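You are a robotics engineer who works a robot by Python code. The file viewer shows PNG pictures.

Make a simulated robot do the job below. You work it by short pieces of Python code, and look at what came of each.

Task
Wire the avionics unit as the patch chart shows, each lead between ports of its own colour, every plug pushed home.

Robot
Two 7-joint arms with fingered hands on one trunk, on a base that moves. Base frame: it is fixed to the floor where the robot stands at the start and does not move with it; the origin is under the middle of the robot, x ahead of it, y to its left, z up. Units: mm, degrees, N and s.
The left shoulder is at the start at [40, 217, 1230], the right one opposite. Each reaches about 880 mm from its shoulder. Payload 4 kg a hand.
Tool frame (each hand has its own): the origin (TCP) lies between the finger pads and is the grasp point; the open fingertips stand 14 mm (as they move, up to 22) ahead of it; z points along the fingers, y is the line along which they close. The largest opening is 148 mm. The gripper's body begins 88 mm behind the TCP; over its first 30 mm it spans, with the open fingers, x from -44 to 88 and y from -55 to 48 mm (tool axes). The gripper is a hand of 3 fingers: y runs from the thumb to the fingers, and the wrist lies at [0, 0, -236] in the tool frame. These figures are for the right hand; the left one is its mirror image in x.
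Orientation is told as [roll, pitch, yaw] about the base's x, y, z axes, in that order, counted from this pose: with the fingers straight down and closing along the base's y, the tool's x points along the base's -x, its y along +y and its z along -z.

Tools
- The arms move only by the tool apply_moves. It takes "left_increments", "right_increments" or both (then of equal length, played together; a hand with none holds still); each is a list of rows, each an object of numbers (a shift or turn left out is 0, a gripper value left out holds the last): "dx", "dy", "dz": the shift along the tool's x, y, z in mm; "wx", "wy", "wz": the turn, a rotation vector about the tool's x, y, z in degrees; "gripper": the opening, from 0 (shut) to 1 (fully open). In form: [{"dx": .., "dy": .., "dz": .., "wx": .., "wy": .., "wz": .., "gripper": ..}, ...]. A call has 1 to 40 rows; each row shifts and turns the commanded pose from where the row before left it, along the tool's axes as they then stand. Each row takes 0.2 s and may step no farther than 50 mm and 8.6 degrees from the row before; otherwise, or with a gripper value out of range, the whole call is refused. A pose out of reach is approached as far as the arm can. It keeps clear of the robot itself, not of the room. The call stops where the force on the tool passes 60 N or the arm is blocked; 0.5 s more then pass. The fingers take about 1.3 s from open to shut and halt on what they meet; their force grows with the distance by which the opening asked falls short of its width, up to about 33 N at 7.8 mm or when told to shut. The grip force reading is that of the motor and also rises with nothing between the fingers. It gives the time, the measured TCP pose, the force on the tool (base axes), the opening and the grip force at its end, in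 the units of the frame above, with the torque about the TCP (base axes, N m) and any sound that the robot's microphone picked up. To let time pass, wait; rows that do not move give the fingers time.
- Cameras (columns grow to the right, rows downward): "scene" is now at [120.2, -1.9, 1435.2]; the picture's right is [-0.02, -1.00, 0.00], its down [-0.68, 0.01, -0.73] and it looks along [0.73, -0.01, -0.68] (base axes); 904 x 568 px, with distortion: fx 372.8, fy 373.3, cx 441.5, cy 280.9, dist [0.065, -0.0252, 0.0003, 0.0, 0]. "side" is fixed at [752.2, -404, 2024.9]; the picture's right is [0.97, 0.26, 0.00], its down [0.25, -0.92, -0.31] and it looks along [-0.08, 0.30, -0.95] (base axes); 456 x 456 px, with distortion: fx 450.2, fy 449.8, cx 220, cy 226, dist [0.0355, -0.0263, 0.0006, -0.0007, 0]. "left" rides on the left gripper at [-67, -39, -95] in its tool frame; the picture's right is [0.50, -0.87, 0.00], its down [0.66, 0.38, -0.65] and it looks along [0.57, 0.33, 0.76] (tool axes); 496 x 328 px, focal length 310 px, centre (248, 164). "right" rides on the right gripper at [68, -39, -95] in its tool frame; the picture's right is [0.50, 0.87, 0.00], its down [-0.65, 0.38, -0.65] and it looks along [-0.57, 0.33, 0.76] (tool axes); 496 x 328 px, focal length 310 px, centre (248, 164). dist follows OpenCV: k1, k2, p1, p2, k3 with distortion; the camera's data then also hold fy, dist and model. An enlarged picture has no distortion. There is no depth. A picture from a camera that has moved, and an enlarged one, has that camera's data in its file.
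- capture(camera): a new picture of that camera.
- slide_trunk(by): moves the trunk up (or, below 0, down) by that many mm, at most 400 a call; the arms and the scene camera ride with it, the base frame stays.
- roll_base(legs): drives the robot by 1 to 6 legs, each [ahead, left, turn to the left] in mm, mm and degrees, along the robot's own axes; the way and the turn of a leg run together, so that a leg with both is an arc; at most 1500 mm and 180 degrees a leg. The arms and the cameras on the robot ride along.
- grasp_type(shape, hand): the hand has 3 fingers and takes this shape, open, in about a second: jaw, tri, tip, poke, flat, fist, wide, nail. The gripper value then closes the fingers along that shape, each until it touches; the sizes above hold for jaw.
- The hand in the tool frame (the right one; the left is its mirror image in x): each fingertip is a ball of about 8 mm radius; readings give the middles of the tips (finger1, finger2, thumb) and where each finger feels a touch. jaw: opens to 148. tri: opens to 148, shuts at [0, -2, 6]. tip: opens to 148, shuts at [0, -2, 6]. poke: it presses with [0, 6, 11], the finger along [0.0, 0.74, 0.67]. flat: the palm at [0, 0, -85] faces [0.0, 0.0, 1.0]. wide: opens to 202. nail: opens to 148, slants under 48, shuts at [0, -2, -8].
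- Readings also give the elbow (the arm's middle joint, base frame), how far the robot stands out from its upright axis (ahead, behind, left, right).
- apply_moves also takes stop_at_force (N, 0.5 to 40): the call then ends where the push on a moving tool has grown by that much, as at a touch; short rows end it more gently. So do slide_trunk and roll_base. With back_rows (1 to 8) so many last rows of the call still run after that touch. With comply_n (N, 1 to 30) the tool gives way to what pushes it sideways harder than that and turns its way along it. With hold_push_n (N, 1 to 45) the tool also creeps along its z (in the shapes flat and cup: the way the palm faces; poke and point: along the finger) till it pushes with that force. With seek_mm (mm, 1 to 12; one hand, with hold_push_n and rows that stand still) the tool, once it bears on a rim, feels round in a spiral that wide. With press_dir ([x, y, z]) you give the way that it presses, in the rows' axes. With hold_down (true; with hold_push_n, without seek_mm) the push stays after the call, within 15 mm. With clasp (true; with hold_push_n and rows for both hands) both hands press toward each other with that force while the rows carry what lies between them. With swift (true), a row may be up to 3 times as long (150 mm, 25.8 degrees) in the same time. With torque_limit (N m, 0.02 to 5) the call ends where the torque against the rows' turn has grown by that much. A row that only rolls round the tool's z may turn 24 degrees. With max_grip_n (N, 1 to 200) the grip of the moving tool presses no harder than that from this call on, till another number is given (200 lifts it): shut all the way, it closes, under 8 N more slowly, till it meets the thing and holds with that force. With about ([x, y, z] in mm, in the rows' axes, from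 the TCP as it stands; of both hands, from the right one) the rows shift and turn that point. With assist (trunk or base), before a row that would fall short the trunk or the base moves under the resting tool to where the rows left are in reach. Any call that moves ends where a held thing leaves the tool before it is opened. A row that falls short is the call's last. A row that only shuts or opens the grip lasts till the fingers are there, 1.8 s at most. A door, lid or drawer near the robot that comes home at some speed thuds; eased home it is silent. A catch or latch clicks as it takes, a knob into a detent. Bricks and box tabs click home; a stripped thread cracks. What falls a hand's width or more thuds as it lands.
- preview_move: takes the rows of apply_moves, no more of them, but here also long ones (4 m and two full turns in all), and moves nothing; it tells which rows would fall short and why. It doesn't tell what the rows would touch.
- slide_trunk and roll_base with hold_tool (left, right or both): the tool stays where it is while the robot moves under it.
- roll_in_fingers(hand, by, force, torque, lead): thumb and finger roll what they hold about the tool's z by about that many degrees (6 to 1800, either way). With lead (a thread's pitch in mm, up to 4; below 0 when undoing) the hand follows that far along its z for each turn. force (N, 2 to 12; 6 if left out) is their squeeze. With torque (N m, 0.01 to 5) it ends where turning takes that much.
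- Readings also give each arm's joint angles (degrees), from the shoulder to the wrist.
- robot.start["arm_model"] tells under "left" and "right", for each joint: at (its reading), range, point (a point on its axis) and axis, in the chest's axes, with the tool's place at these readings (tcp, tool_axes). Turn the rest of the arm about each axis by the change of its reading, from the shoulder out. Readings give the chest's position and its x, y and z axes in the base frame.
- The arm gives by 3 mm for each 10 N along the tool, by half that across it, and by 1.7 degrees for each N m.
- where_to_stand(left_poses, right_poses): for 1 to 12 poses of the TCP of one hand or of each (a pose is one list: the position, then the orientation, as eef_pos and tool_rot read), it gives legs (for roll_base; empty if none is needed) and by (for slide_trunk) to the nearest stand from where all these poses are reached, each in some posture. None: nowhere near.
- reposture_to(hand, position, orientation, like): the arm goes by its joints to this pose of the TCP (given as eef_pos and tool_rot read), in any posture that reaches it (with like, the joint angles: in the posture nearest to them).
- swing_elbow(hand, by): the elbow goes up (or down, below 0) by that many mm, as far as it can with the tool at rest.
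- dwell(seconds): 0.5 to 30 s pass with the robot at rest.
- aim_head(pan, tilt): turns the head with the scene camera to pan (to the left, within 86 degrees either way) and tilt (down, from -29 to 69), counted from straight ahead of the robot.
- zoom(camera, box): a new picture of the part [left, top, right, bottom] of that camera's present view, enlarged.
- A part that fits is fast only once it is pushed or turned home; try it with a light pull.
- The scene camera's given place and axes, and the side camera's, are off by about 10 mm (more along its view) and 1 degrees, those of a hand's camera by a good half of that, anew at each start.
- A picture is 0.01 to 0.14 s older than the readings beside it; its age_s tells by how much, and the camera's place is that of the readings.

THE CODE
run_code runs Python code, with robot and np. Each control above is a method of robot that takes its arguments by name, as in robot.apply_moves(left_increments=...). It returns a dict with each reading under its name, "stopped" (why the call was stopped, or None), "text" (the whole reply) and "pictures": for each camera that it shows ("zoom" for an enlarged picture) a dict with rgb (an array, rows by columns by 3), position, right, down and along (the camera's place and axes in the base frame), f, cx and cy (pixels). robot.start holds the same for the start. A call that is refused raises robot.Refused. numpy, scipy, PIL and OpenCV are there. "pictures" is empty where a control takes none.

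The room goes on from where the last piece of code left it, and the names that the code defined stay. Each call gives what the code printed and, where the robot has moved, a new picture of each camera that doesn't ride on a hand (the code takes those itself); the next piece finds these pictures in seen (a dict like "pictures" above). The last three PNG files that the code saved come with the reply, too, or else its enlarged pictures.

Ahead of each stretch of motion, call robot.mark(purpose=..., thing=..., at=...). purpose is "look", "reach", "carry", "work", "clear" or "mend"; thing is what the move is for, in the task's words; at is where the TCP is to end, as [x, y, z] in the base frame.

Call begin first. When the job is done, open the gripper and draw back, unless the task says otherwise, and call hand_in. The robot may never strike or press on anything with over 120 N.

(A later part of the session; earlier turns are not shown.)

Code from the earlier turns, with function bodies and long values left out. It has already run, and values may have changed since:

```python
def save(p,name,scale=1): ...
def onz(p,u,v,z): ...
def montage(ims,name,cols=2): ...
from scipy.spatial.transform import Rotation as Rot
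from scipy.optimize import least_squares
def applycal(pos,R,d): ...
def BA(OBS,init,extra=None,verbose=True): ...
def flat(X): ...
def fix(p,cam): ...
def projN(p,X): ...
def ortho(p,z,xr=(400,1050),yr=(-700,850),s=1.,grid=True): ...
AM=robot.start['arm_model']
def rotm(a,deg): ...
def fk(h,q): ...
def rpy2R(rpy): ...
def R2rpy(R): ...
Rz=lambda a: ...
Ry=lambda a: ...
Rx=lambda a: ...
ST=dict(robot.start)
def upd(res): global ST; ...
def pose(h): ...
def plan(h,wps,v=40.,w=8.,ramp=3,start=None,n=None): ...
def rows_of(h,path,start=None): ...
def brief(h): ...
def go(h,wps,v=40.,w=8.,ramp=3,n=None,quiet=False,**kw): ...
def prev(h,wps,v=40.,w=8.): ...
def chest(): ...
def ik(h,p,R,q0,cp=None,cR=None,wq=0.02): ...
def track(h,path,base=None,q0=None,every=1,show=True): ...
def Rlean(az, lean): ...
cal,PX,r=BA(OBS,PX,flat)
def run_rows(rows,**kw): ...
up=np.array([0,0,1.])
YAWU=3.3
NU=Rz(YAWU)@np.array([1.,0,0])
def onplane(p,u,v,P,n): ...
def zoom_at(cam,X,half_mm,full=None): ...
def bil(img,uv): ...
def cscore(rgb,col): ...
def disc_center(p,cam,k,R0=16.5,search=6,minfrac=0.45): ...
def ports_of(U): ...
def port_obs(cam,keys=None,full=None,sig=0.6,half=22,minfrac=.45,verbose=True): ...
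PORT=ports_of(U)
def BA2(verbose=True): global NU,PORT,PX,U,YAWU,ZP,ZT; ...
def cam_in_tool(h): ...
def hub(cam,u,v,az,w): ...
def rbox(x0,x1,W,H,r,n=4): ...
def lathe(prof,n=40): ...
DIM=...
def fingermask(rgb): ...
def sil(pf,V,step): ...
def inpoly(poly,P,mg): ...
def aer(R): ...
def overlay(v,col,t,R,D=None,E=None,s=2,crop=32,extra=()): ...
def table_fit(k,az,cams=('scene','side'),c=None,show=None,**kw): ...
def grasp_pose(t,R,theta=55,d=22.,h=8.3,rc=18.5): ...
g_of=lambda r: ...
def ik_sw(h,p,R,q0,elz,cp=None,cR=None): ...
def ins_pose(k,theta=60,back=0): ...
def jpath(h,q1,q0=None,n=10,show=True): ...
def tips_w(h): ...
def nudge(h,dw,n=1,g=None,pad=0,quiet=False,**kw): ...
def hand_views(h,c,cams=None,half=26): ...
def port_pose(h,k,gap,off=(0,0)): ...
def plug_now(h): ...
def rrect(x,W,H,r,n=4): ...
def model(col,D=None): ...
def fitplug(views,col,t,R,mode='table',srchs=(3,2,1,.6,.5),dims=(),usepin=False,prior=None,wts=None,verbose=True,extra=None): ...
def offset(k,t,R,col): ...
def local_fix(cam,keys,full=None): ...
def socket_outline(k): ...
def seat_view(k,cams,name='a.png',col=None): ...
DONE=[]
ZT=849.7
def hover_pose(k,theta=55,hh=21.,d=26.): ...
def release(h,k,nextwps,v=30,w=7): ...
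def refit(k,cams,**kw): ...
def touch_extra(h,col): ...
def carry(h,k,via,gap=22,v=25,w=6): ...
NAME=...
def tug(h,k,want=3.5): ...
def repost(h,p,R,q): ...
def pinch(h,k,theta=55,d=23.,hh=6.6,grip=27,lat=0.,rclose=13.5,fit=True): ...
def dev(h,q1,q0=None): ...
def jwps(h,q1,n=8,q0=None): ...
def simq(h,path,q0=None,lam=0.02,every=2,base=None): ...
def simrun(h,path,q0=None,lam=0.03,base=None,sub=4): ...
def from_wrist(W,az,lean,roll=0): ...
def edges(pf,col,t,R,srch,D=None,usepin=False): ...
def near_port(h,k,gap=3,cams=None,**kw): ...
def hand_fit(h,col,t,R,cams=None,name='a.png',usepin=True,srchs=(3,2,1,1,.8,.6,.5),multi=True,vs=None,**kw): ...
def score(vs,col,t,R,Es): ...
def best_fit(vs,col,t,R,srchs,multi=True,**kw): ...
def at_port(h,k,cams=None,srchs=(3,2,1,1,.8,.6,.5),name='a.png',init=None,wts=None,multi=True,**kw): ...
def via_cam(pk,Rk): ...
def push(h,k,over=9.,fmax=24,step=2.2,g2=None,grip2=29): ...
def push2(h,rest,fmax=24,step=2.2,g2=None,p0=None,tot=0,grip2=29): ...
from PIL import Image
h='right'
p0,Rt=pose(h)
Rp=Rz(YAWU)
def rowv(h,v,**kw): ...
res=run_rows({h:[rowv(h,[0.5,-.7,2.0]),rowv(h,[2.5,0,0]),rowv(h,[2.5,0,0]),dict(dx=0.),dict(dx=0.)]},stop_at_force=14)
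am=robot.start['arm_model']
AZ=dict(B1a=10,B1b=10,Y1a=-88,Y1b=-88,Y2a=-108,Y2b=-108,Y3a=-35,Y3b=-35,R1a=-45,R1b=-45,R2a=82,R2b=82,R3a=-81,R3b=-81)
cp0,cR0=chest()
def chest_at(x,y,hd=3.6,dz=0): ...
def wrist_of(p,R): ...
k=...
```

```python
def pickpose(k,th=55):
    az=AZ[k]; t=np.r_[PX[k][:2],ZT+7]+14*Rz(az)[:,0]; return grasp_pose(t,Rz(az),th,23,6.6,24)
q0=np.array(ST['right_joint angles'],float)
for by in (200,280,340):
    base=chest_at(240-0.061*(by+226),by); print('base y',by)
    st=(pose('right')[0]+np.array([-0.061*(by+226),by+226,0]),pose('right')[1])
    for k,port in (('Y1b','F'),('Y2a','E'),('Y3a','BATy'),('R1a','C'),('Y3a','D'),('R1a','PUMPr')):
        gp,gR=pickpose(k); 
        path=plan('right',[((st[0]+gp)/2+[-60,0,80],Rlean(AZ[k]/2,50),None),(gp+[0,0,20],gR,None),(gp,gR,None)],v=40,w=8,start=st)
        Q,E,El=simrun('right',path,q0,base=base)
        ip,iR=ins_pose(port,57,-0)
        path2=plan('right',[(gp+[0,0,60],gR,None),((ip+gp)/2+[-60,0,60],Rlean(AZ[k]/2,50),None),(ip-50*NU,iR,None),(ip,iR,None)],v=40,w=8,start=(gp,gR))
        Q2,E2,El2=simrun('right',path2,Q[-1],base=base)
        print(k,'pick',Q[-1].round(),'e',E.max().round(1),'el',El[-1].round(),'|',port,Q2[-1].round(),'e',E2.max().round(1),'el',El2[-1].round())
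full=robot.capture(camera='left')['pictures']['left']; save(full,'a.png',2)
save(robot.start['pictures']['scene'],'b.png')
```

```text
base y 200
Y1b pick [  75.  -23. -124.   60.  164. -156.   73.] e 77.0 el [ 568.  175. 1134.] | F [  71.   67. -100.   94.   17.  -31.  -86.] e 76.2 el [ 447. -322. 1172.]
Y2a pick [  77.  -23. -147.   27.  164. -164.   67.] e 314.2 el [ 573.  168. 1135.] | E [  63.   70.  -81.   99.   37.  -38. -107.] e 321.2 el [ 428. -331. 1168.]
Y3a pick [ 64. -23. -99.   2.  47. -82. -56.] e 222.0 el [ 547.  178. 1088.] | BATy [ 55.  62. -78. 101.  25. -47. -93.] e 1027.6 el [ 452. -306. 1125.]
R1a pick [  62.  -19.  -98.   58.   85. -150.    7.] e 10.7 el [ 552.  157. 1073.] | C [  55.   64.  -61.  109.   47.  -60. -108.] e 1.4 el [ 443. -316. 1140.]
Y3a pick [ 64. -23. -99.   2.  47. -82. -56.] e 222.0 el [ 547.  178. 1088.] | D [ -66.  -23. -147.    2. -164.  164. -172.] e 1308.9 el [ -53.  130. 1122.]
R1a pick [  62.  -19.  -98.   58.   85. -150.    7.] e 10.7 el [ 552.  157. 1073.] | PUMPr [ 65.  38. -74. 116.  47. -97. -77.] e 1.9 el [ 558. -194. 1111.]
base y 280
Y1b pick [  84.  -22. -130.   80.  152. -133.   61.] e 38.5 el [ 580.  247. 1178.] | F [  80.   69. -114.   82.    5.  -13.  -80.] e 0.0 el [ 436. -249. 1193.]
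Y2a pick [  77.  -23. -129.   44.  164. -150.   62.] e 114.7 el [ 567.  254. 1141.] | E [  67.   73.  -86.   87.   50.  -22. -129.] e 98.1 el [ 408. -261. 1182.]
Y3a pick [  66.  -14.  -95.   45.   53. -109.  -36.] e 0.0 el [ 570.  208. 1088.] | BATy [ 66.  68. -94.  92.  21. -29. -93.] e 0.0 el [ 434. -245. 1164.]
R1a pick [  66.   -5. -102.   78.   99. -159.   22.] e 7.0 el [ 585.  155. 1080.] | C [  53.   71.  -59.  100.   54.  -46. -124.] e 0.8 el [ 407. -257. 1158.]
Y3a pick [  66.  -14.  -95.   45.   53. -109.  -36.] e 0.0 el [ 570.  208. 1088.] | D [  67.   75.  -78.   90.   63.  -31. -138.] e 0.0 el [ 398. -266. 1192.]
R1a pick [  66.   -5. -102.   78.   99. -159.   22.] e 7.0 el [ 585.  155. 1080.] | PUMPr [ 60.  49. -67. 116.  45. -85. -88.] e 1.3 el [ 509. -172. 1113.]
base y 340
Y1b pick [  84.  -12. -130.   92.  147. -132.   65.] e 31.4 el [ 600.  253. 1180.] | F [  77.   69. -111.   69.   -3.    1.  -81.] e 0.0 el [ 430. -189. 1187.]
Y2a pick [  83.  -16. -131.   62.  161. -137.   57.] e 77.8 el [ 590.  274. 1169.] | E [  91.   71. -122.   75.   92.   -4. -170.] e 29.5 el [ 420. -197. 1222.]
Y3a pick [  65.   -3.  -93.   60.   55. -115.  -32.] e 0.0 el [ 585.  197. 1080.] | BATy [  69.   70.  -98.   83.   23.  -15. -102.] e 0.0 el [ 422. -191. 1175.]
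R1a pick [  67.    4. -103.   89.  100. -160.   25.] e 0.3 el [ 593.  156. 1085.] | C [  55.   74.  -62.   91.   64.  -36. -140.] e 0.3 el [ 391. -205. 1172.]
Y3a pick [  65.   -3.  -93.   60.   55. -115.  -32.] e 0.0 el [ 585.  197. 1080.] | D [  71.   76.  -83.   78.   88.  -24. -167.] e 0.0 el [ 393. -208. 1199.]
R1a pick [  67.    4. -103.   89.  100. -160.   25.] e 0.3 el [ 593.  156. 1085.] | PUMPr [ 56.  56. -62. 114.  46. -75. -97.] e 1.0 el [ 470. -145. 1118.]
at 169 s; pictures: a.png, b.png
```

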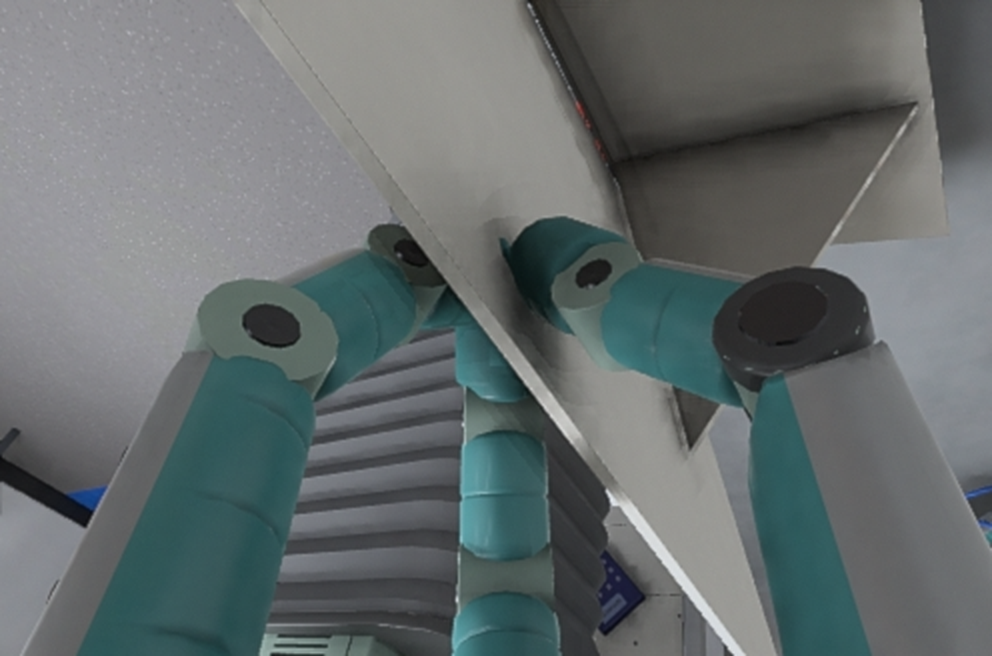

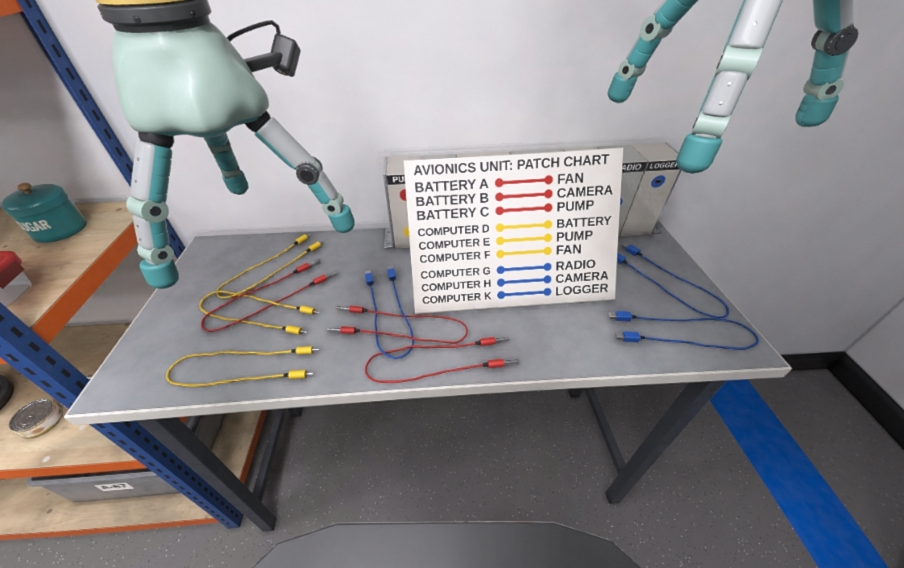

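```python
lo,hi=np.array(AM['right']['range']).T
def ikm(h,p,R,q0,base,marg=10):
    cp,cR=base; pl=cR.T@(p-cp); Rl=cR.T@R
    def f(q):
        a,b,P,_=fk(h,q); m=np.minimum(q-lo,hi-q)
        return np.r_[a-pl,np.degrees(Rot.from_matrix(Rl.T@b).as_rotvec())*4,0.02*np.maximum(0,35-m)**2/10]
    s=least_squares(f,np.clip(q0,lo+1,hi-1),bounds=(lo,hi),xtol=1e-5,ftol=1e-5); q=s.x
    return q,np.linalg.norm(s.fun[:6]),np.minimum(q-lo,hi-q).min(),cp+cR@fk(h,q)[2][3]
seed=np.array([84,0,-120,90,140,-135,55.])
for k in ('Y1a','Y1b','Y2a','Y2b'):
  gp,gR=pickpose(k)
  for (bx,by,hd,dz) in ((206,330,3.6,0),(206,330,3.6,90),(200,420,3.6,0),(200,420,3.6,90),(180,500,3.6,0),(180,500,3.6,90),(190,420,-20,0),(170,520,-20,0),(170,600,-20,0)):
    q,e,m,el=ikm('right',gp,gR,seed,chest_at(bx,by,hd,dz)); print(k,(bx,by,hd,dz),q.round(),'err',round(e,1),'marg',round(m),'el',el.round())
s0=fix(robot.start['pictures']['scene'],'scene')
for uv in ((268,528),(232,526),(613,502)): print(uv,onz(s0,*uv,0))
```

```text
Y1a (206, 330, 3.6, 0) [  80.  -13. -126.   98.  152. -137.   79.] err 0.1 marg 10 el [ 594.  250. 1157.]
Y1a (206, 330, 3.6, 90) [  65.  -12. -127.   84.  142. -144.   78.] err 0.0 marg 11 el [ 564.  238. 1157.]
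Y1a (200, 420, 3.6, 0) [  81.   -0. -128.  112.  144. -137.   82.] err 0.0 marg 19 el [ 609.  257. 1156.]
Y1a (200, 420, 3.6, 90) [  66.    1. -128.   99.  134. -142.   80.] err 0.0 marg 19 el [ 580.  246. 1160.]
Y1a (180, 500, 3.6, 0) [  81.   14. -130.  119.  138. -141.   81.] err 0.0 marg 17 el [ 589.  248. 1157.]
Y1a (180, 500, 3.6, 90) [  67.   14. -129.  105.  126. -142.   75.] err 0.0 marg 18 el [ 562.  245. 1167.]
Y1a (190, 420, -20, 0) [  80.  -19. -127.   96.  144. -147.   69.] err 0.1 marg 4 el [ 514.  229. 1158.]
Y1a (170, 520, -20, 0) [  83.   -5. -129.  104.  132. -143.   61.] err 0.0 marg 18 el [ 489.  235. 1169.]
Y1a (170, 600, -20, 0) [  83.    8. -129.  109.  122. -142.   54.] err 0.0 marg 18 el [ 465.  239. 1173.]
Y1b (206, 330, 3.6, 0) [  82.  -12. -126.   90.  150. -139.   71.] err 0.0 marg 11 el [ 599.  241. 1164.]
Y1b (206, 330, 3.6, 90) [  66.  -11. -125.   76.  139. -144.   68.] err 0.0 marg 12 el [ 569.  235. 1165.]
Y1b (200, 420, 3.6, 0) [  82.    2. -127.  104.  143. -138.   73.] err 0.0 marg 20 el [ 612.  246. 1167.]
Y1b (200, 420, 3.6, 90) [  68.    2. -126.   91.  131. -141.   69.] err 0.0 marg 21 el [ 585.  243. 1171.]
Y1b (180, 500, 3.6, 0) [  83.   15. -128.  111.  135. -141.   70.] err 0.0 marg 19 el [ 591.  242. 1169.]
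Y1b (180, 500, 3.6, 90) [  69.   14. -126.   97.  123. -141.   64.] err 0.0 marg 21 el [ 566.  244. 1177.]
Y1b (190, 420, -20, 0) [  80.  -20. -125.   85.  140. -148.   58.] err 0.1 marg 3 el [ 513.  231. 1157.]
Y1b (170, 520, -20, 0) [  82.   -6. -126.   92.  128. -143.   49.] err 0.0 marg 17 el [ 490.  242. 1166.]
Y1b (170, 600, -20, 0) [  83.    6. -126.   98.  118. -140.   42.] err 0.0 marg 21 el [ 469.  250. 1169.]
Y2a (206, 330, 3.6, 0) [  80.  -16. -126.   59.  162. -144.   63.] err 0.2 marg 2 el [ 587.  265. 1155.]
Y2a (206, 330, 3.6, 90) [  62.  -20. -119.   36.  144. -148.   55.] err 0.1 marg 3 el [ 539.  286. 1153.]
Y2a (200, 420, 3.6, 0) [  83.   -2. -127.   77.  153. -136.   62.] err 0.0 marg 11 el [ 610.  270. 1172.]
Y2a (200, 420, 3.6, 90) [  68.   -4. -121.   60.  140. -140.   58.] err 0.0 marg 19 el [ 580.  279. 1171.]
Y2a (180, 500, 3.6, 0) [  83.   10. -126.   83.  146. -137.   59.] err 0.0 marg 18 el [ 595.  276. 1174.]
Y2a (180, 500, 3.6, 90) [  69.    7. -120.   68.  133. -137.   53.] err 0.0 marg 27 el [ 570.  290. 1178.]
Y2a (190, 420, -20, 0) [  73.  -23. -114.   55.  150. -164.   63.] err 19.3 marg 0 el [ 502.  259. 1126.]
Y2a (170, 520, -20, 0) [  77.  -17. -122.   54.  139. -147.   41.] err 0.1 marg 6 el [ 490.  316. 1142.]
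Y2a (170, 600, -20, 0) [  79.   -6. -122.   62.  131. -142.   35.] err 0.0 marg 17 el [ 487.  326. 1151.]
Y2b (206, 330, 3.6, 0) [  77.  -17. -126.   44.  160. -150.   54.] err 0.2 marg 4 el [ 581.  271. 1141.]
Y2b (206, 330, 3.6, 90) [  57.  -23.  -93.   16.  109. -149.   37.] err 9.7 marg 0 el [ 519.  307. 1144.]
Y2b (200, 420, 3.6, 0) [  82.   -2. -126.   64.  151. -141.   53.] err 0.0 marg 13 el [ 608.  271. 1163.]
Y2b (200, 420, 3.6, 90) [  66.   -6. -119.   44.  134. -140.   43.] err 0.0 marg 17 el [ 572.  295. 1163.]
Y2b (180, 500, 3.6, 0) [  82.    9. -124.   70.  143. -139.   48.] err 0.0 marg 21 el [ 594.  283. 1166.]
Y2b (180, 500, 3.6, 90) [  68.    5. -118.   52.  127. -136.   38.] err 0.0 marg 28 el [ 566.  307. 1171.]
Y2b (190, 420, -20, 0) [  70.  -23. -104.   45.  134. -164.   50.] err 32.7 marg 0 el [ 497.  262. 1113.]
Y2b (170, 520, -20, 0) [  66.  -23.  -93.   25.  101. -151.   19.] err 2.5 marg 0 el [ 471.  365. 1098.]
Y2b (170, 600, -20, 0) [  72.  -12. -110.   38.  113. -142.   16.] err 0.0 marg 11 el [ 482.  367. 1116.]
(268, 528) [493.54  584.839   0.   ]
(232, 526) [501.523 704.142   0.   ]
(613, 502) [ 562.447 -555.427    0.   ]
at 169 s; pictures: none, as the robot has not moved
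```

```python
brief('left')
LEFT0=robot.capture(camera='left')['pictures']['left']
robot.mark(purpose='look',thing='free space on the left for the patch chart',at=pose('right')[0].round().tolist())
res=upd(robot.aim_head(pan=62,tilt=36)); print(ST['head pan, tilt'])
```

```text
left t 168.7 pos [ 648.2  291.2 1169.8] rpy [11.9  0.  94.7] F [-0.1 -0.5 -2.3] M [-0.01  0.01  0.  ] open 3.5 gf 27.9
   q [ 129.   60. -119.   77. -128.  144.  -42.] elbow [ 416.  308. 1348.] tips [[-5.6, 4.1, 4.4], [4.5, 3.7, 5.0], [-0.1, -8.0, 4.5]] {'left_touch': [None, None, [0.8, -2.9, 4.5]]}
[62.0, 36.0]
at 170 s; pictures: scene, side
```

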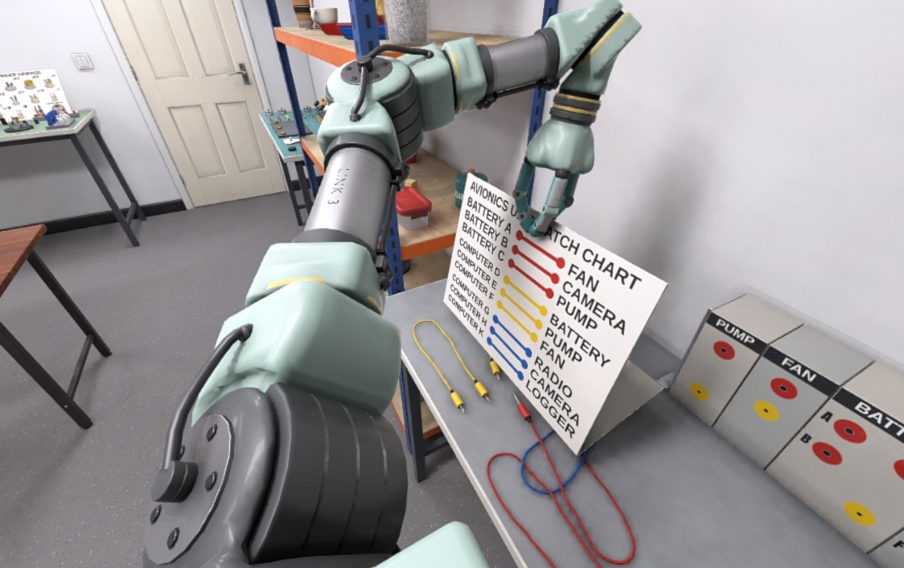

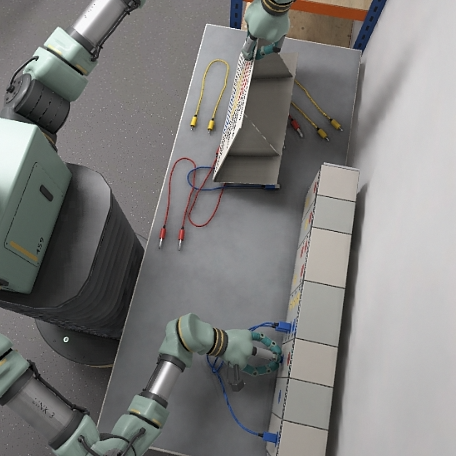

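```python
sv=fix(seen['scene'],'scene')
for uv,z in (((88,427),0),((108,354),0),((45,226),750),((135,245),0),((303,224),0),((278,30),1395),((300,140),955),((186,208),0)): print(uv,onz(sv,*uv,z).round())
pl,Rl=pose('left'); print(pl,R2rpy(Rl))
bpos=np.array([240.5,-226.2,0]); Rb=Rz(3.6)
for rel,yaw in (((110,600,1170),0),((110,600,1170),25),((60,620,1150),40),((20,620,1150),90),((120,560,1150),20)):
    P=bpos+Rb@np.array(rel,float); path=plan('left',[(P,Rz(yaw)@Rl,None)],v=30,w=5)
    Q,E,El=simrun('left',path); print(rel,yaw,Q[-1].round(),E.max().round(1),(Rb.T@(El[-1]-bpos)).round())
    print(robot.preview_move(left_increments=rows_of('left',path))['text'])
```

```text
(88, 427) [-708. 1372.    0.]
(108, 354) [-739. 1845.    0.]
(45, 226) [-591. 1749.  750.]
(135, 245) [-839. 3109.    0.]
(303, 224) [ 349. 2940.    0.]
(278, 30) [ 389. 1053. 1395.]
(300, 140) [ 418. 1780.  955.]
(186, 208) [-560. 3698.    0.]
[ 648.3  291.2 1169.7] [11.9  0.  94.7]
(110, 600, 1170) 0 [  66.  121.  -49.  108. -144.  161.  -76.] 542.9 [-103.  547. 1318.]
left hand would fall short: row 7, 8, 9, 10, 11, 12, 13, 14, 15 (row 7: joint 3, 6 at its end (1 is at the shoulder); short by 16.0 mm and 0.0 degrees; another posture of the arm reaches the last pose; with assist the robot looks for a place from which the rows are in reach)
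left fingertips at the last pose, as now bent (base frame): [[307.0, 383.0, 1167.0], [308.0, 373.0, 1166.0], [319.0, 379.0, 1164.0]]
(110, 600, 1170) 25 [  67.  121.  -50.  104. -142.  162.  -55.] 544.4 [-102.  549. 1315.]
left hand would fall short: row 7, 8, 9, 10, 11, 12, 13, 14, 15 (row 7: joint 3, 6 at its end (1 is at the shoulder); short by 16.0 mm and 1.0 degrees; another posture of the arm reaches the last pose; with assist the robot looks for a place from which the rows are in reach)
left fingertips at the last pose, as now bent (base frame): [[305.0, 380.0, 1167.0], [310.0, 371.0, 1166.0], [318.0, 381.0, 1164.0]]
(60, 620, 1150) 40 [  75.  126.  -59.  102. -143.  160.  -48.] 474.6 [-142.  532. 1298.]
left hand would fall short: row 7, 8, 9, 10, 11, 12, 13, 14, 15, 16 (row 7: joint 3, 6 at its end (1 is at the shoulder); short by 25.0 mm and 2.0 degrees; another posture of the arm reaches the last pose; with assist the robot looks for a place from which the rows are in reach)
left fingertips at the last pose, as now bent (base frame): [[254.0, 396.0, 1147.0], [261.0, 388.0, 1146.0], [265.0, 400.0, 1144.0]]
(20, 620, 1150) 90 [  84.  133.  -62.   98. -144.  163.   -9.] 506.7 [-183.  509. 1272.]
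left hand would fall short: row 8, 9, 10, 11, 12, 13, 14, 15, 16, 17, 18, 19, 20, 21 (row 8: joint 1, 3, 6 at its end (1 is at the shoulder); short by 19.0 mm and 4.0 degrees; another posture of the arm reaches the last pose; with assist the robot looks for a place from which the rows are in reach)
left fingertips at the last pose, as now bent (base frame): [[216.0, 387.0, 1147.0], [226.0, 388.0, 1146.0], [220.0, 399.0, 1144.0]]
(120, 560, 1150) 20 [  74.  118.  -53.  115. -142.  164.  -50.] 638.3 [ -98.  555. 1291.]
left hand would fall short: row 7, 8, 9, 10, 11, 12, 13, 14 (row 7: joint 3, 6 at its end (1 is at the shoulder); short by 17.0 mm and 1.0 degrees; another posture of the arm reaches the last pose; with assist the robot looks for a place from which the rows are in reach)
left fingertips at the last pose, as now bent (base frame): [[318.0, 341.0, 1147.0], [322.0, 332.0, 1146.0], [331.0, 342.0, 1144.0]]
at 170 s; pictures: scene, side
```

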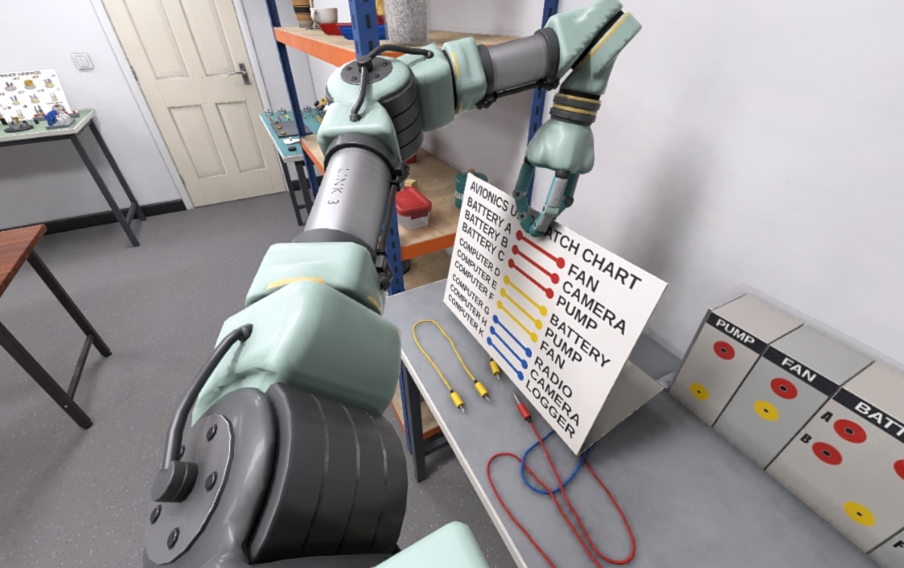

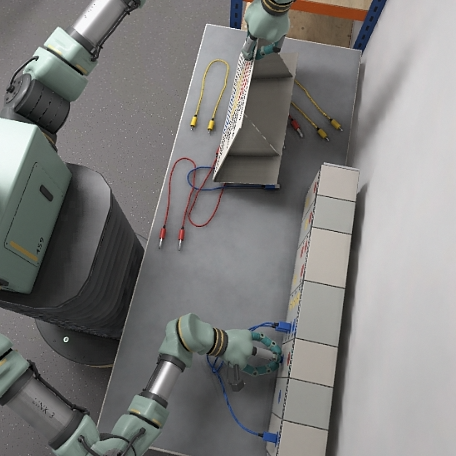

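```python
ims=[]
for k in ('Y1b','Y1a'):
    ims+=table_fit(k,-88,cams=('scene','side'),srchs=(6,4,3,2,1,.6,.5),dims=('L','W','PL','PW'),usepin=True)
montage(ims,'a.png',2)
def armarc(a,r,z,yaw,tilt=0):
    P=bpos+Rb@np.array([40+r*np.cos(np.radians(a)),217+r*np.sin(np.radians(a)),z]); out=Rb@np.array([np.cos(np.radians(a)),np.sin(np.radians(a)),0])
    return (P,Rot.from_rotvec(np.radians(tilt)*np.cross(out,up)).as_matrix()@Rz(yaw)@Rl,None)
ax=Rz(4.6)[:,1]; fx=Rz(4.6)[:,0]
CH=np.array([s*210*ax+d for s in(-1,1) for d in (15*up,-50*fx-290*up,117*fx-230*up)])@Rl   # chart corners in tool frame
for dz in (0,70):
    wl=[armarc(50,455,1172,16),armarc(70,450,1165,38),armarc(97,490,1110,62)]
    st=(pl+[0,0,dz],Rl); path=plan('left',wl,v=30,w=5,start=st)
    Q,E,El=simrun('left',path,base=chest_at(240.4,-226.2,3.6,dz)); print(dz,len(path),E.max().round(1))
    for i in range(0,len(path),3):
        C=path[i][0]+CH@path[i][1].T
        print(Q[i].round(),E[i].round(),path[i][0].round(),'maxy at x>430',C[C[:,0]>430][:,1].max().round() if (C[:,0]>430).any() else None,'minz',C[:,2].min().round(),'maxx',C[:,0].max().round())
```

```text
fit t [551.31 246.82 858.  ] az/el/roll [-87.63  -0.    -0.  ] n [(148, 24, 22), (93, 22, 7)] rms 0.17 sd [0.13 0.05 0.13 0.01 0.01 0.17] {'L': 28.54, 'W': 13.77, 'PL': 13.47, 'PW': 3.25}
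fit t [499.35 244.67 858.23] az/el/roll [-87.62  -0.     0.  ] n [(150, 27, 21), (93, 23, 10)] rms 0.17 sd [0.13 0.04 0.13 0.01 0.01 0.16] {'L': 28.55, 'W': 13.69, 'PL': 13.39, 'PW': 3.26}
0 20 350.5
[ 129.   60. -119.   76. -128.  144.  -42.] 0.0 [ 643.  295. 1170.] maxy at x>430 515.0 minz 880.0 maxx 779.0
[ 140.   70. -127.   82. -135.  151.  -43.] 0.0 [ 581.  335. 1172.] maxy at x>430 567.0 minz 882.0 maxx 746.0
[ 170.   79. -147.   85. -154.  164.  -54.] 54.0 [ 502.  377. 1171.] maxy at x>430 617.0 minz 881.0 maxx 699.0
[  29.  101.   -7.   91. -164.  164.  -76.] 350.0 [ 421.  415. 1167.] maxy at x>430 325.0 minz 877.0 maxx 644.0
[  65.  113.  -50.   86. -149.  163.  -47.] 0.0 [ 336.  442. 1157.] maxy at x>430 396.0 minz 867.0 maxx 572.0
[  75.  122.  -62.   83. -149.  159.  -48.] 0.0 [ 252.  463. 1136.] maxy at x>430 456.0 minz 846.0 maxx 492.0
[  81.  128.  -69.   79. -149.  155.  -49.] 0.0 [ 183.  474. 1112.] maxy at x>430 None minz 822.0 maxx 423.0
70 21 73.3
[ 128.   61. -119.   76. -127.  143.  -41.] 0.0 [ 644.  294. 1235.] maxy at x>430 514.0 minz 945.0 maxx 779.0
[ 128.   72. -119.   85. -131.  142.  -35.] 0.0 [ 594.  327. 1195.] maxy at x>430 557.0 minz 905.0 maxx 753.0
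[ 139.   85. -125.   90. -145.  153.  -38.] 0.0 [ 522.  367. 1171.] maxy at x>430 606.0 minz 881.0 maxx 711.0
[  91.   97.  -73.   91. -163.  164.  -50.] 38.0 [ 443.  406. 1168.] maxy at x>430 303.0 minz 878.0 maxx 660.0
[  91.  109.  -74.   91. -158.  163.  -46.] 0.0 [ 361.  435. 1161.] maxy at x>430 376.0 minz 871.0 maxx 594.0
[  94.  118.  -77.   88. -158.  160.  -46.] 0.0 [ 278.  457. 1143.] maxy at x>430 439.0 minz 853.0 maxx 518.0
[  97.  126.  -81.   84. -159.  156.  -48.] 0.0 [ 199.  472. 1118.] maxy at x>430 488.0 minz 828.0 maxx 438.0
at 170 s; pictures: a.png
```

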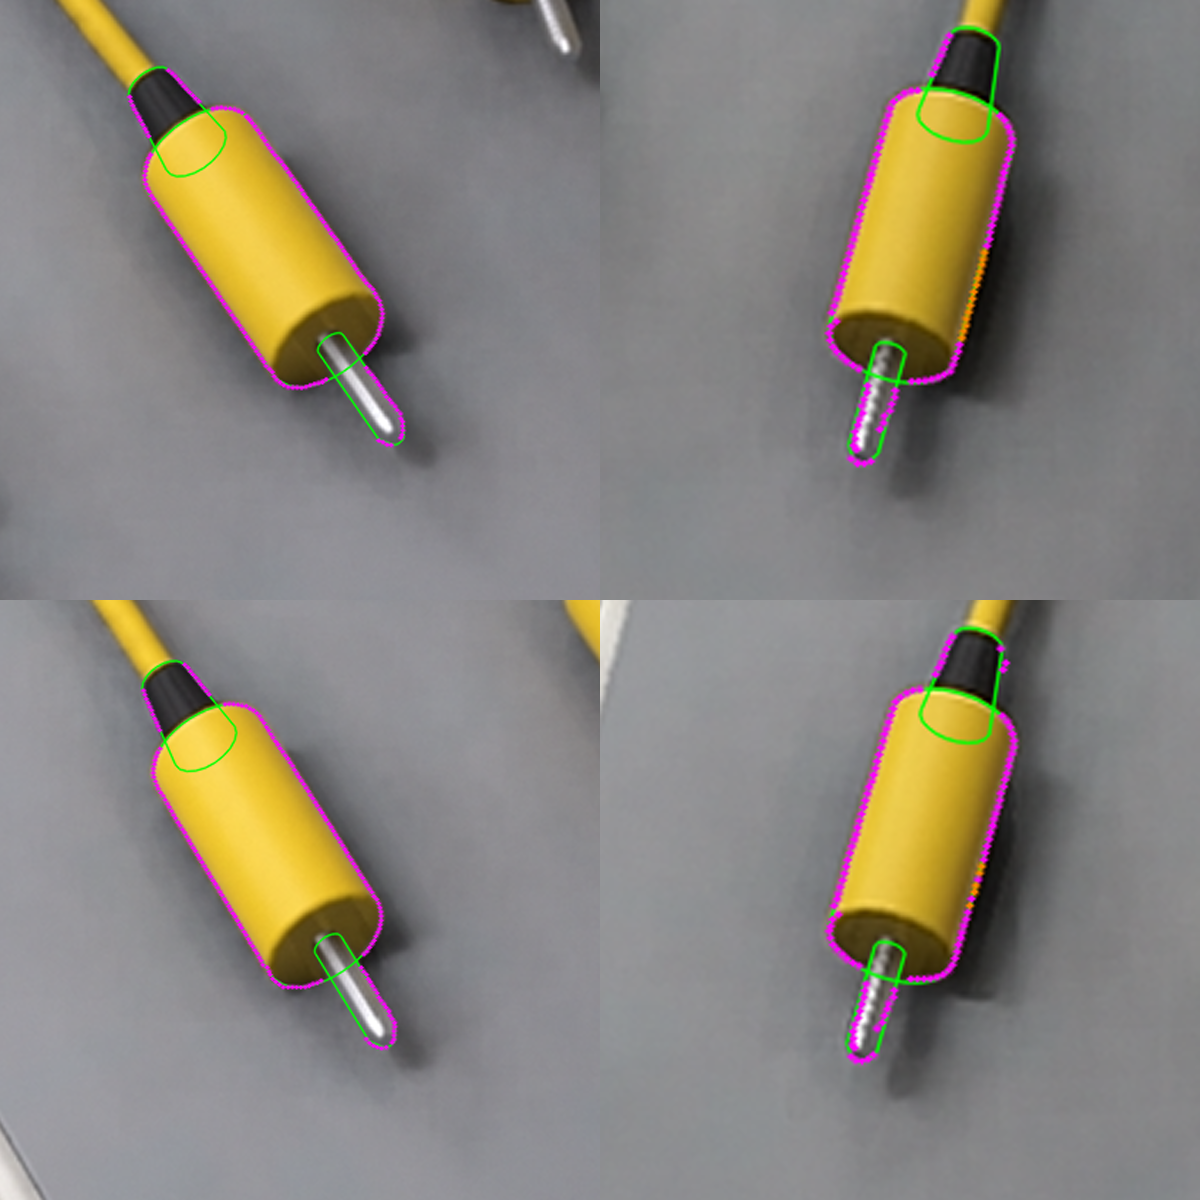

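```python
DIM['y'].update(L=28.4,PL=13.6,PW=3.4,W=13.9)
print('hand z now',Rl[:,2].round(2))
for dz,tl in ((90,10),(90,16),(60,16)):
    wl=[armarc(50,470,1185,16,tl*.7),armarc(70,490,1175,40,tl),armarc(100,520,1110,66,tl)]
    st=(pl+[0,0,dz],Rl); path=plan('left',wl,v=30,w=5,start=st)
    Q,E,El=simrun('left',path,base=chest_at(240.4,-226.2,3.6,dz)); print(dz,tl,len(path),E.max().round(1),'hand z',path[-1][1][:,2].round(2))
    for i in list(range(0,len(path),3))+[len(path)-1]:
        C=path[i][0]+CH@path[i][1].T
        print(Q[i].round(),E[i].round(),path[i][0].round(),'maxy at x>430',C[C[:,0]>430][:,1].max().round() if (C[:,0]>430).any() else None,'minz',C[:,2].min().round(),'maxx',C[:,0].max().round())
```

```text
hand z now [-0.21 -0.02 -0.98]
90 10 23 26.3 hand z [-0.11 -0.03 -0.99]
[ 128.   61. -119.   77. -128.  143.  -41.] 0.0 [ 644.  295. 1255.] maxy at x>430 515.0 minz 964.0 maxx 781.0
[ 127.   73. -117.   87. -132.  139.  -31.] 0.0 [ 600.  330. 1212.] maxy at x>430 572.0 minz 911.0 maxx 770.0
[ 134.   86. -119.   94. -145.  145.  -31.] 0.0 [ 535.  379. 1184.] maxy at x>430 641.0 minz 876.0 maxx 740.0
[ 121.   97.  -99.   93. -164.  162.  -45.] 26.0 [ 466.  433. 1179.] maxy at x>430 703.0 minz 869.0 maxx 698.0
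[ 104.  106.  -82.   92. -164.  157.  -40.] 2.0 [ 387.  467. 1173.] maxy at x>430 449.0 minz 862.0 maxx 630.0
[ 102.  117.  -81.   92. -164.  154.  -39.] 0.0 [ 303.  485. 1157.] maxy at x>430 509.0 minz 845.0 maxx 545.0
[ 103.  126.  -82.   90. -164.  150.  -39.] 0.0 [ 219.  495. 1134.] maxy at x>430 553.0 minz 822.0 maxx 455.0
[ 104.  132.  -83.   86. -164.  146.  -41.] 0.0 [ 151.  498. 1112.] maxy at x>430 None minz 799.0 maxx 379.0
[ 104.  133.  -83.   85. -164.  145.  -41.] 0.0 [ 145.  498. 1110.] maxy at x>430 None minz 797.0 maxx 372.0
90 16 23 21.8 hand z [-0.13  0.07 -0.99]
[ 128.   61. -118.   77. -128.  143.  -41.] 0.0 [ 644.  295. 1255.] maxy at x>430 516.0 minz 963.0 maxx 782.0
[ 128.   74. -116.   90. -133.  138.  -29.] 0.0 [ 600.  330. 1212.] maxy at x>430 578.0 minz 905.0 maxx 776.0
[ 134.   88. -117.   99. -148.  144.  -28.] 0.0 [ 535.  379. 1184.] maxy at x>430 653.0 minz 868.0 maxx 750.0
[ 122.   99.  -99.   99. -164.  157.  -38.] 22.0 [ 466.  433. 1179.] maxy at x>430 719.0 minz 860.0 maxx 706.0
[ 106.  109.  -83.   99. -164.  152.  -33.] 3.0 [ 387.  467. 1173.] maxy at x>430 471.0 minz 854.0 maxx 636.0
[ 104.  119.  -81.   99. -164.  150.  -32.] 1.0 [ 303.  485. 1157.] maxy at x>430 532.0 minz 838.0 maxx 548.0
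[ 104.  128.  -82.   97. -164.  145.  -32.] 0.0 [ 219.  495. 1134.] maxy at x>430 577.0 minz 814.0 maxx 454.0
[ 105.  135.  -83.   93. -164.  141.  -34.] 0.0 [ 151.  498. 1112.] maxy at x>430 None minz 791.0 maxx 374.0
[ 105.  135.  -83.   92. -164.  141.  -34.] 0.0 [ 145.  498. 1110.] maxy at x>430 None minz 788.0 maxx 366.0
60 16 22 56.9 hand z [-0.13  0.07 -0.99]
[ 128.   61. -119.   77. -128.  143.  -41.] 0.0 [ 643.  295. 1227.] maxy at x>430 517.0 minz 935.0 maxx 782.0
[ 133.   75. -119.   90. -136.  142.  -31.] 0.0 [ 591.  338. 1198.] maxy at x>430 590.0 minz 889.0 maxx 774.0
[ 147.   89. -124.   97. -160.  158.  -40.] 0.0 [ 520.  391. 1182.] maxy at x>430 668.0 minz 866.0 maxx 742.0
[  96.   99.  -72.   97. -164.  159.  -40.] 16.0 [ 449.  444. 1178.] maxy at x>430 731.0 minz 859.0 maxx 693.0
[  96.  110.  -72.   97. -164.  155.  -36.] 0.0 [ 365.  472. 1170.] maxy at x>430 489.0 minz 851.0 maxx 614.0
[  98.  121.  -75.   97. -164.  152.  -35.] 0.0 [ 278.  488. 1151.] maxy at x>430 547.0 minz 832.0 maxx 521.0
[ 100.  130.  -77.   94. -164.  148.  -35.] 0.0 [ 193.  497. 1126.] maxy at x>430 None minz 805.0 maxx 423.0
[ 101.  134.  -78.   92. -164.  145.  -37.] 0.0 [ 145.  498. 1110.] maxy at x>430 None minz 788.0 maxx 366.0
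[ 101.  134.  -78.   92. -164.  145.  -37.] 0.0 [ 145.  498. 1110.] maxy at x>430 None minz 788.0 maxx 366.0
at 170 s; pictures: none, as the robot has not moved
```

```python
z=robot.zoom(camera='side',box=[0,130,240,400])['pictures']['zoom']; zf=fix(z,'side')
im=Image.fromarray(z['rgb']).resize((z['rgb'].shape[1]*2,z['rgb'].shape[0]*2),Image.LANCZOS); im=im.point(lambda v:min(255,int(255*(v/255)**.65)))
from PIL import ImageDraw
dr=ImageDraw.Draw(im)
for zz,cl in ((850,'red'),(300,'yellow')):
  for r in (200,250):
    pts=[tuple(2*projN(zf,np.array([240.5+r*np.cos(a),-226.2+r*np.sin(a),zz]))) for a in np.linspace(-2,2,60)]
    dr.line(pts,fill=cl,width=1)
im.save('a.png')
for uv in ((340,523),(550,523),(275,540),(620,540),(255,567),(640,567)):
    print(uv,[onz(s0,*uv,zz).round().tolist()[:2] for zz in (800,900,1000)])
```

```text
(340, 523) [[288.0, 153.0], [262.0, 128.0], [235.0, 103.0]]
(550, 523) [[287.0, -148.0], [261.0, -125.0], [234.0, -102.0]]
(275, 540) [[270.0, 240.0], [246.0, 201.0], [222.0, 162.0]]
(620, 540) [[268.0, -240.0], [245.0, -202.0], [221.0, -165.0]]
(255, 567) [[240.0, 256.0], [221.0, 215.0], [202.0, 173.0]]
(640, 567) [[239.0, -255.0], [220.0, -215.0], [201.0, -175.0]]
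at 170 s; pictures: a.png
```

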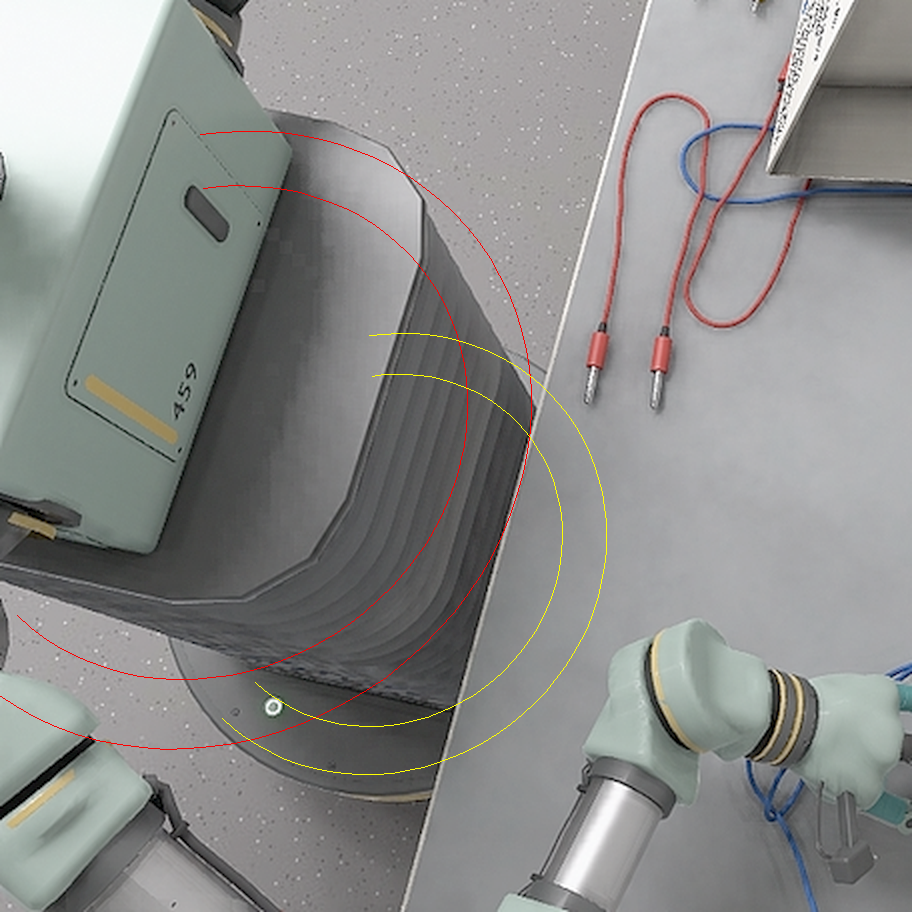

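```python
for uv in ((348,498),(313,560),(240,598),(170,600),(420,262),(422,200),(390,148)):
    print([(Rb.T@(onz(zf,uv[0]/2,uv[1]/2,zz)-bpos)).round().tolist()[:2] for zz in (1000,1080)])
seedI=np.array([65,50,-85,100,30,-60,-80.])
def pk_at(c,az,th=55):
    t=np.r_[c[:2],ZT+7]+14*Rz(az)[:,0]; return grasp_pose(t,Rz(az),th,23,6.6,24)
for (bx,by,hd,dz) in ((160,250,35,0),(160,250,35,70),(155,330,35,0),(155,330,35,70),(150,400,35,70),(155,330,45,70)):
    b=chest_at(bx,by,hd,dz); print((bx,by,hd,dz))
    for nm,(gp,gR) in (('Y1b',pickpose('Y1b')),('Y1a-140',pk_at((510,270),-140)),('Y2b',pickpose('Y2b')),('Y2a-140',pk_at((610,290),-140)),('Y3a',pickpose('Y3a')),('R1a',pickpose('R1a'))):
        q,e,m,el=ikm('right',gp,gR,seed,b); print('  ',nm,q.round(),'err',round(e,1),'marg',round(m),'el',el.round())
    for port in ('PUMPy','FANy','BATy','F','D'):
        gp,gR=ins_pose(port,57); q,e,el=ik('right',gp,gR,seedI,*b); print('  ',port,q.round(),'err',round(e,1),'el',el.round())
```

```text
[[171.0, -60.0], [197.0, -71.0]]
[[160.0, -105.0], [187.0, -113.0]]
[[121.0, -139.0], [151.0, -144.0]]
[[76.0, -150.0], [110.0, -154.0]]
[[171.0, 114.0], [197.0, 89.0]]
[[159.0, 160.0], [185.0, 132.0]]
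[[124.0, 195.0], [154.0, 163.0]]
(160, 250, 35, 0)
   Y1b [  84.   11. -127.   94.  151. -128.   70.] err 0.0 marg 13 el [ 637.  265. 1178.]
   Y1a-140 [  75.   30. -109.   86.  162. -121.   91.] err 0.1 marg 2 el [ 664.  152. 1137.]
   Y2b [  81.   13. -124.   57.  163. -141.   60.] err 0.2 marg 1 el [ 637.  256. 1159.]
   Y2a-140 [  74.   27. -104.   66.  164. -136.   85.] err 23.1 marg 0 el [ 660.  171. 1134.]
   Y3a [  77.   22. -112.   69.   81. -116.  -10.] err 0.0 marg 35 el [ 655.  200. 1143.]
   R1a [  81.   22. -121.   93.  110. -138.   32.] err 0.0 marg 26 el [ 660.  201. 1165.]
   PUMPy [ 53.  82. -90. 119.  21. -73. -51.] err 0.0 el [ 571. -157. 1186.]
   FANy [ 61.  96. -94. 119.  20. -57. -61.] err 0.0 el [ 517. -206. 1236.]
   BATy [  70.  101. -116.   99.  -13.  -30.  -46.] err 0.0 el [ 482. -226. 1237.]
   F [ 101.  110. -134.   88.    2.  -12.  -82.] err 0.0 el [ 436. -244. 1194.]
   D [ 63. 113. -96.  97.  20. -12. -90.] err 0.0 el [ 429. -244. 1283.]
(160, 250, 35, 70)
   Y1b [  72.   11. -122.   83.  143. -133.   71.] err 0.0 marg 21 el [ 620.  255. 1174.]
   Y1a-140 [  62.   27.  -99.   75.  155. -128.   90.] err 0.1 marg 9 el [ 637.  155. 1139.]
   Y2b [  68.    9. -114.   40.  151. -144.   55.] err 0.0 marg 13 el [ 605.  269. 1157.]
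   Y2a-140 [  63.   16.  -96.   40.  164. -150.   82.] err 0.3 marg 0 el [ 619.  221. 1140.]
   Y3a [  67.   18. -107.   56.   69. -107.  -17.] err 0.0 marg 40 el [ 629.  215. 1155.]
   R1a [  70.   21. -117.   82.   98. -134.   26.] err 0.0 marg 30 el [ 640.  201. 1170.]
   PUMPy [ 44.  75. -90. 109.  11. -71. -44.] err 0.0 el [ 581. -136. 1218.]
   FANy [ 52.  89. -97. 112.   6. -57. -47.] err 0.0 el [ 544. -185. 1279.]
   BATy [  46.   91. -106.   90.  -30.  -39.  -16.] err 0.0 el [ 532. -194. 1282.]
   F [  43.   91. -109.   79.  -51.  -35.    7.] err 0.1 el [ 528. -197. 1283.]
   D [  88.  110. -121.   91.    5.  -12.  -82.] err 0.0 el [ 435. -246. 1292.]
(155, 330, 35, 0)
   Y1b [  82.   24. -125.  108.  145. -131.   78.] err 0.0 marg 19 el [ 659.  267. 1167.]
   Y1a-140 [  79.   40. -118.   97.  157. -113.   83.] err 0.1 marg 7 el [ 669.  169. 1164.]
   Y2b [  83.   26. -125.   74.  155. -134.   60.] err 0.1 marg 9 el [ 662.  260. 1175.]
   Y2a-140 [  78.   36. -114.   74.  164. -130.   77.] err 8.6 marg 0 el [ 667.  196. 1158.]
   Y3a [  73.   36. -105.   83.   74. -121.   -9.] err 0.0 marg 42 el [ 661.  194. 1133.]
   R1a [  81.   34. -123.  105.  105. -139.   35.] err 0.0 marg 24 el [ 669.  206. 1168.]
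   PUMPy [ 55.  91. -97. 114.  10. -57. -51.] err 0.0 el [ 531. -111. 1219.]
   FANy [  65.  103. -101.  111.   11.  -39.  -65.] err 0.0 el [ 472. -148. 1253.]
   BATy [ 102.  110. -134.   86.    5.   -9.  -88.] err 0.0 el [ 428. -164. 1191.]
   F [ 28.  99. -96.  71. -80. -32.  38.] err 0.1 el [ 506. -128. 1254.]
   D [ 61. 112. -99.  79.  16.   8. -94.] err 0.0 el [ 430. -162. 1282.]
(155, 330, 35, 70)
   Y1b [  70.   24. -120.   98.  137. -135.   76.] err 0.0 marg 27 el [ 641.  259. 1169.]
   Y1a-140 [  64.   38. -107.   87.  150. -119.   83.] err 0.0 marg 14 el [ 647.  169. 1163.]
   Y2b [  71.   23. -116.   62.  145. -136.   56.] err 0.0 marg 19 el [ 642.  268. 1176.]
   Y2a-140 [  64.   31. -101.   58.  159. -139.   77.] err 0.1 marg 5 el [ 642.  216. 1155.]
   Y3a [  69.   30. -112.   72.   68. -107.  -11.] err 0.0 marg 35 el [ 649.  222. 1173.]
   R1a [  69.   32. -117.   95.   93. -135.   29.] err 0.0 marg 29 el [ 651.  207. 1175.]
   PUMPy [ 44.  83. -96. 105.  -1. -58. -39.] err 0.0 el [ 554.  -88. 1251.]
   FANy [  56.   95. -105.  104.   -8.  -42.  -41.] err 0.0 el [ 511. -126. 1301.]
   BATy [  42.   91. -109.   76.  -56.  -35.   13.] err 0.1 el [ 524. -116. 1281.]
   F [  39.   88. -116.   59.  -73.  -40.   42.] err 0.1 el [ 530. -109. 1263.]
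   D [ 22. 103. -89.  74. -81. -31.  39.] err 0.1 el [ 501. -129. 1351.]
(150, 400, 35, 70)
   Y1b [  67.   35. -120.  107.  131. -136.   78.] err 0.0 marg 27 el [ 644.  260. 1168.]
   Y1a-140 [  66.   47. -113.   93.  145. -113.   76.] err 0.0 marg 19 el [ 645.  186. 1185.]
   Y2b [  71.   34. -116.   73.  139. -133.   55.] err 0.0 marg 25 el [ 650.  272. 1185.]
   Y2a-140 [  64.   40. -103.   66.  154. -134.   72.] err 0.0 marg 10 el [ 644.  226. 1168.]
   Y3a [  62.   41. -101.   80.   59. -109.  -15.] err 0.0 marg 46 el [ 640.  215. 1160.]
   R1a [  66.   43. -116.  102.   86. -134.   27.] err 0.0 marg 30 el [ 646.  207. 1177.]
   PUMPy [  45.   88. -101.   98.  -14.  -47.  -30.] err 0.0 el [ 532.  -35. 1272.]
   FANy [  67.   99. -117.   94.  -26.  -29.  -31.] err 0.0 el [ 484.  -69. 1304.]
   BATy [  40.   87. -118.   58.  -74.  -41.   44.] err 0.1 el [ 527.  -38. 1261.]
   F [  30.   73. -144.   26.  -60.  -59.   82.] err 0.2 el [ 533.  -12. 1187.]
   D [  82.  101. -134.   51.   29.   31. -114.] err 0.1 el [ 471.  -76. 1290.]
(155, 330, 45, 70)
   Y1b [  66.   36. -117.  105.  135. -132.   81.] err 0.0 marg 29 el [ 667.  270. 1165.]
   Y1a-140 [  60.   51. -104.   95.  145. -111.   82.] err 0.0 marg 19 el [ 673.  174. 1171.]
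   Y2b [  70.   37. -116.   74.  143. -130.   59.] err 0.0 marg 21 el [ 675.  267. 1187.]
   Y2a-140 [  60.   46.  -97.   70.  155. -132.   77.] err 0.1 marg 9 el [ 671.  207. 1162.]
   Y3a [  62.   45. -102.   82.   67. -115.   -6.] err 0.0 marg 45 el [ 673.  213. 1167.]
   R1a [  67.   44. -118.  102.   95. -135.   36.] err 0.0 marg 29 el [ 679.  222. 1183.]
   PUMPy [  45.   92. -109.  107.   -8.  -63.  -20.] err 0.0 el [ 593.  -49. 1287.]
   FANy [  77.  109. -129.  105.  -16.  -40.  -37.] err 0.0 el [ 511. -111. 1308.]
   BATy [  33.   94. -123.   75.  -49.  -54.   33.] err 0.1 el [ 582.  -60. 1294.]
   F [  20.   87. -126.   57.  -50.  -63.   58.] err 0.1 el [ 588.  -50. 1256.]
   D [  24.  105. -115.   72.  -66.  -52.   52.] err 0.1 el [ 560.  -73. 1360.]
at 170 s; pictures: none, as the robot has not moved
```

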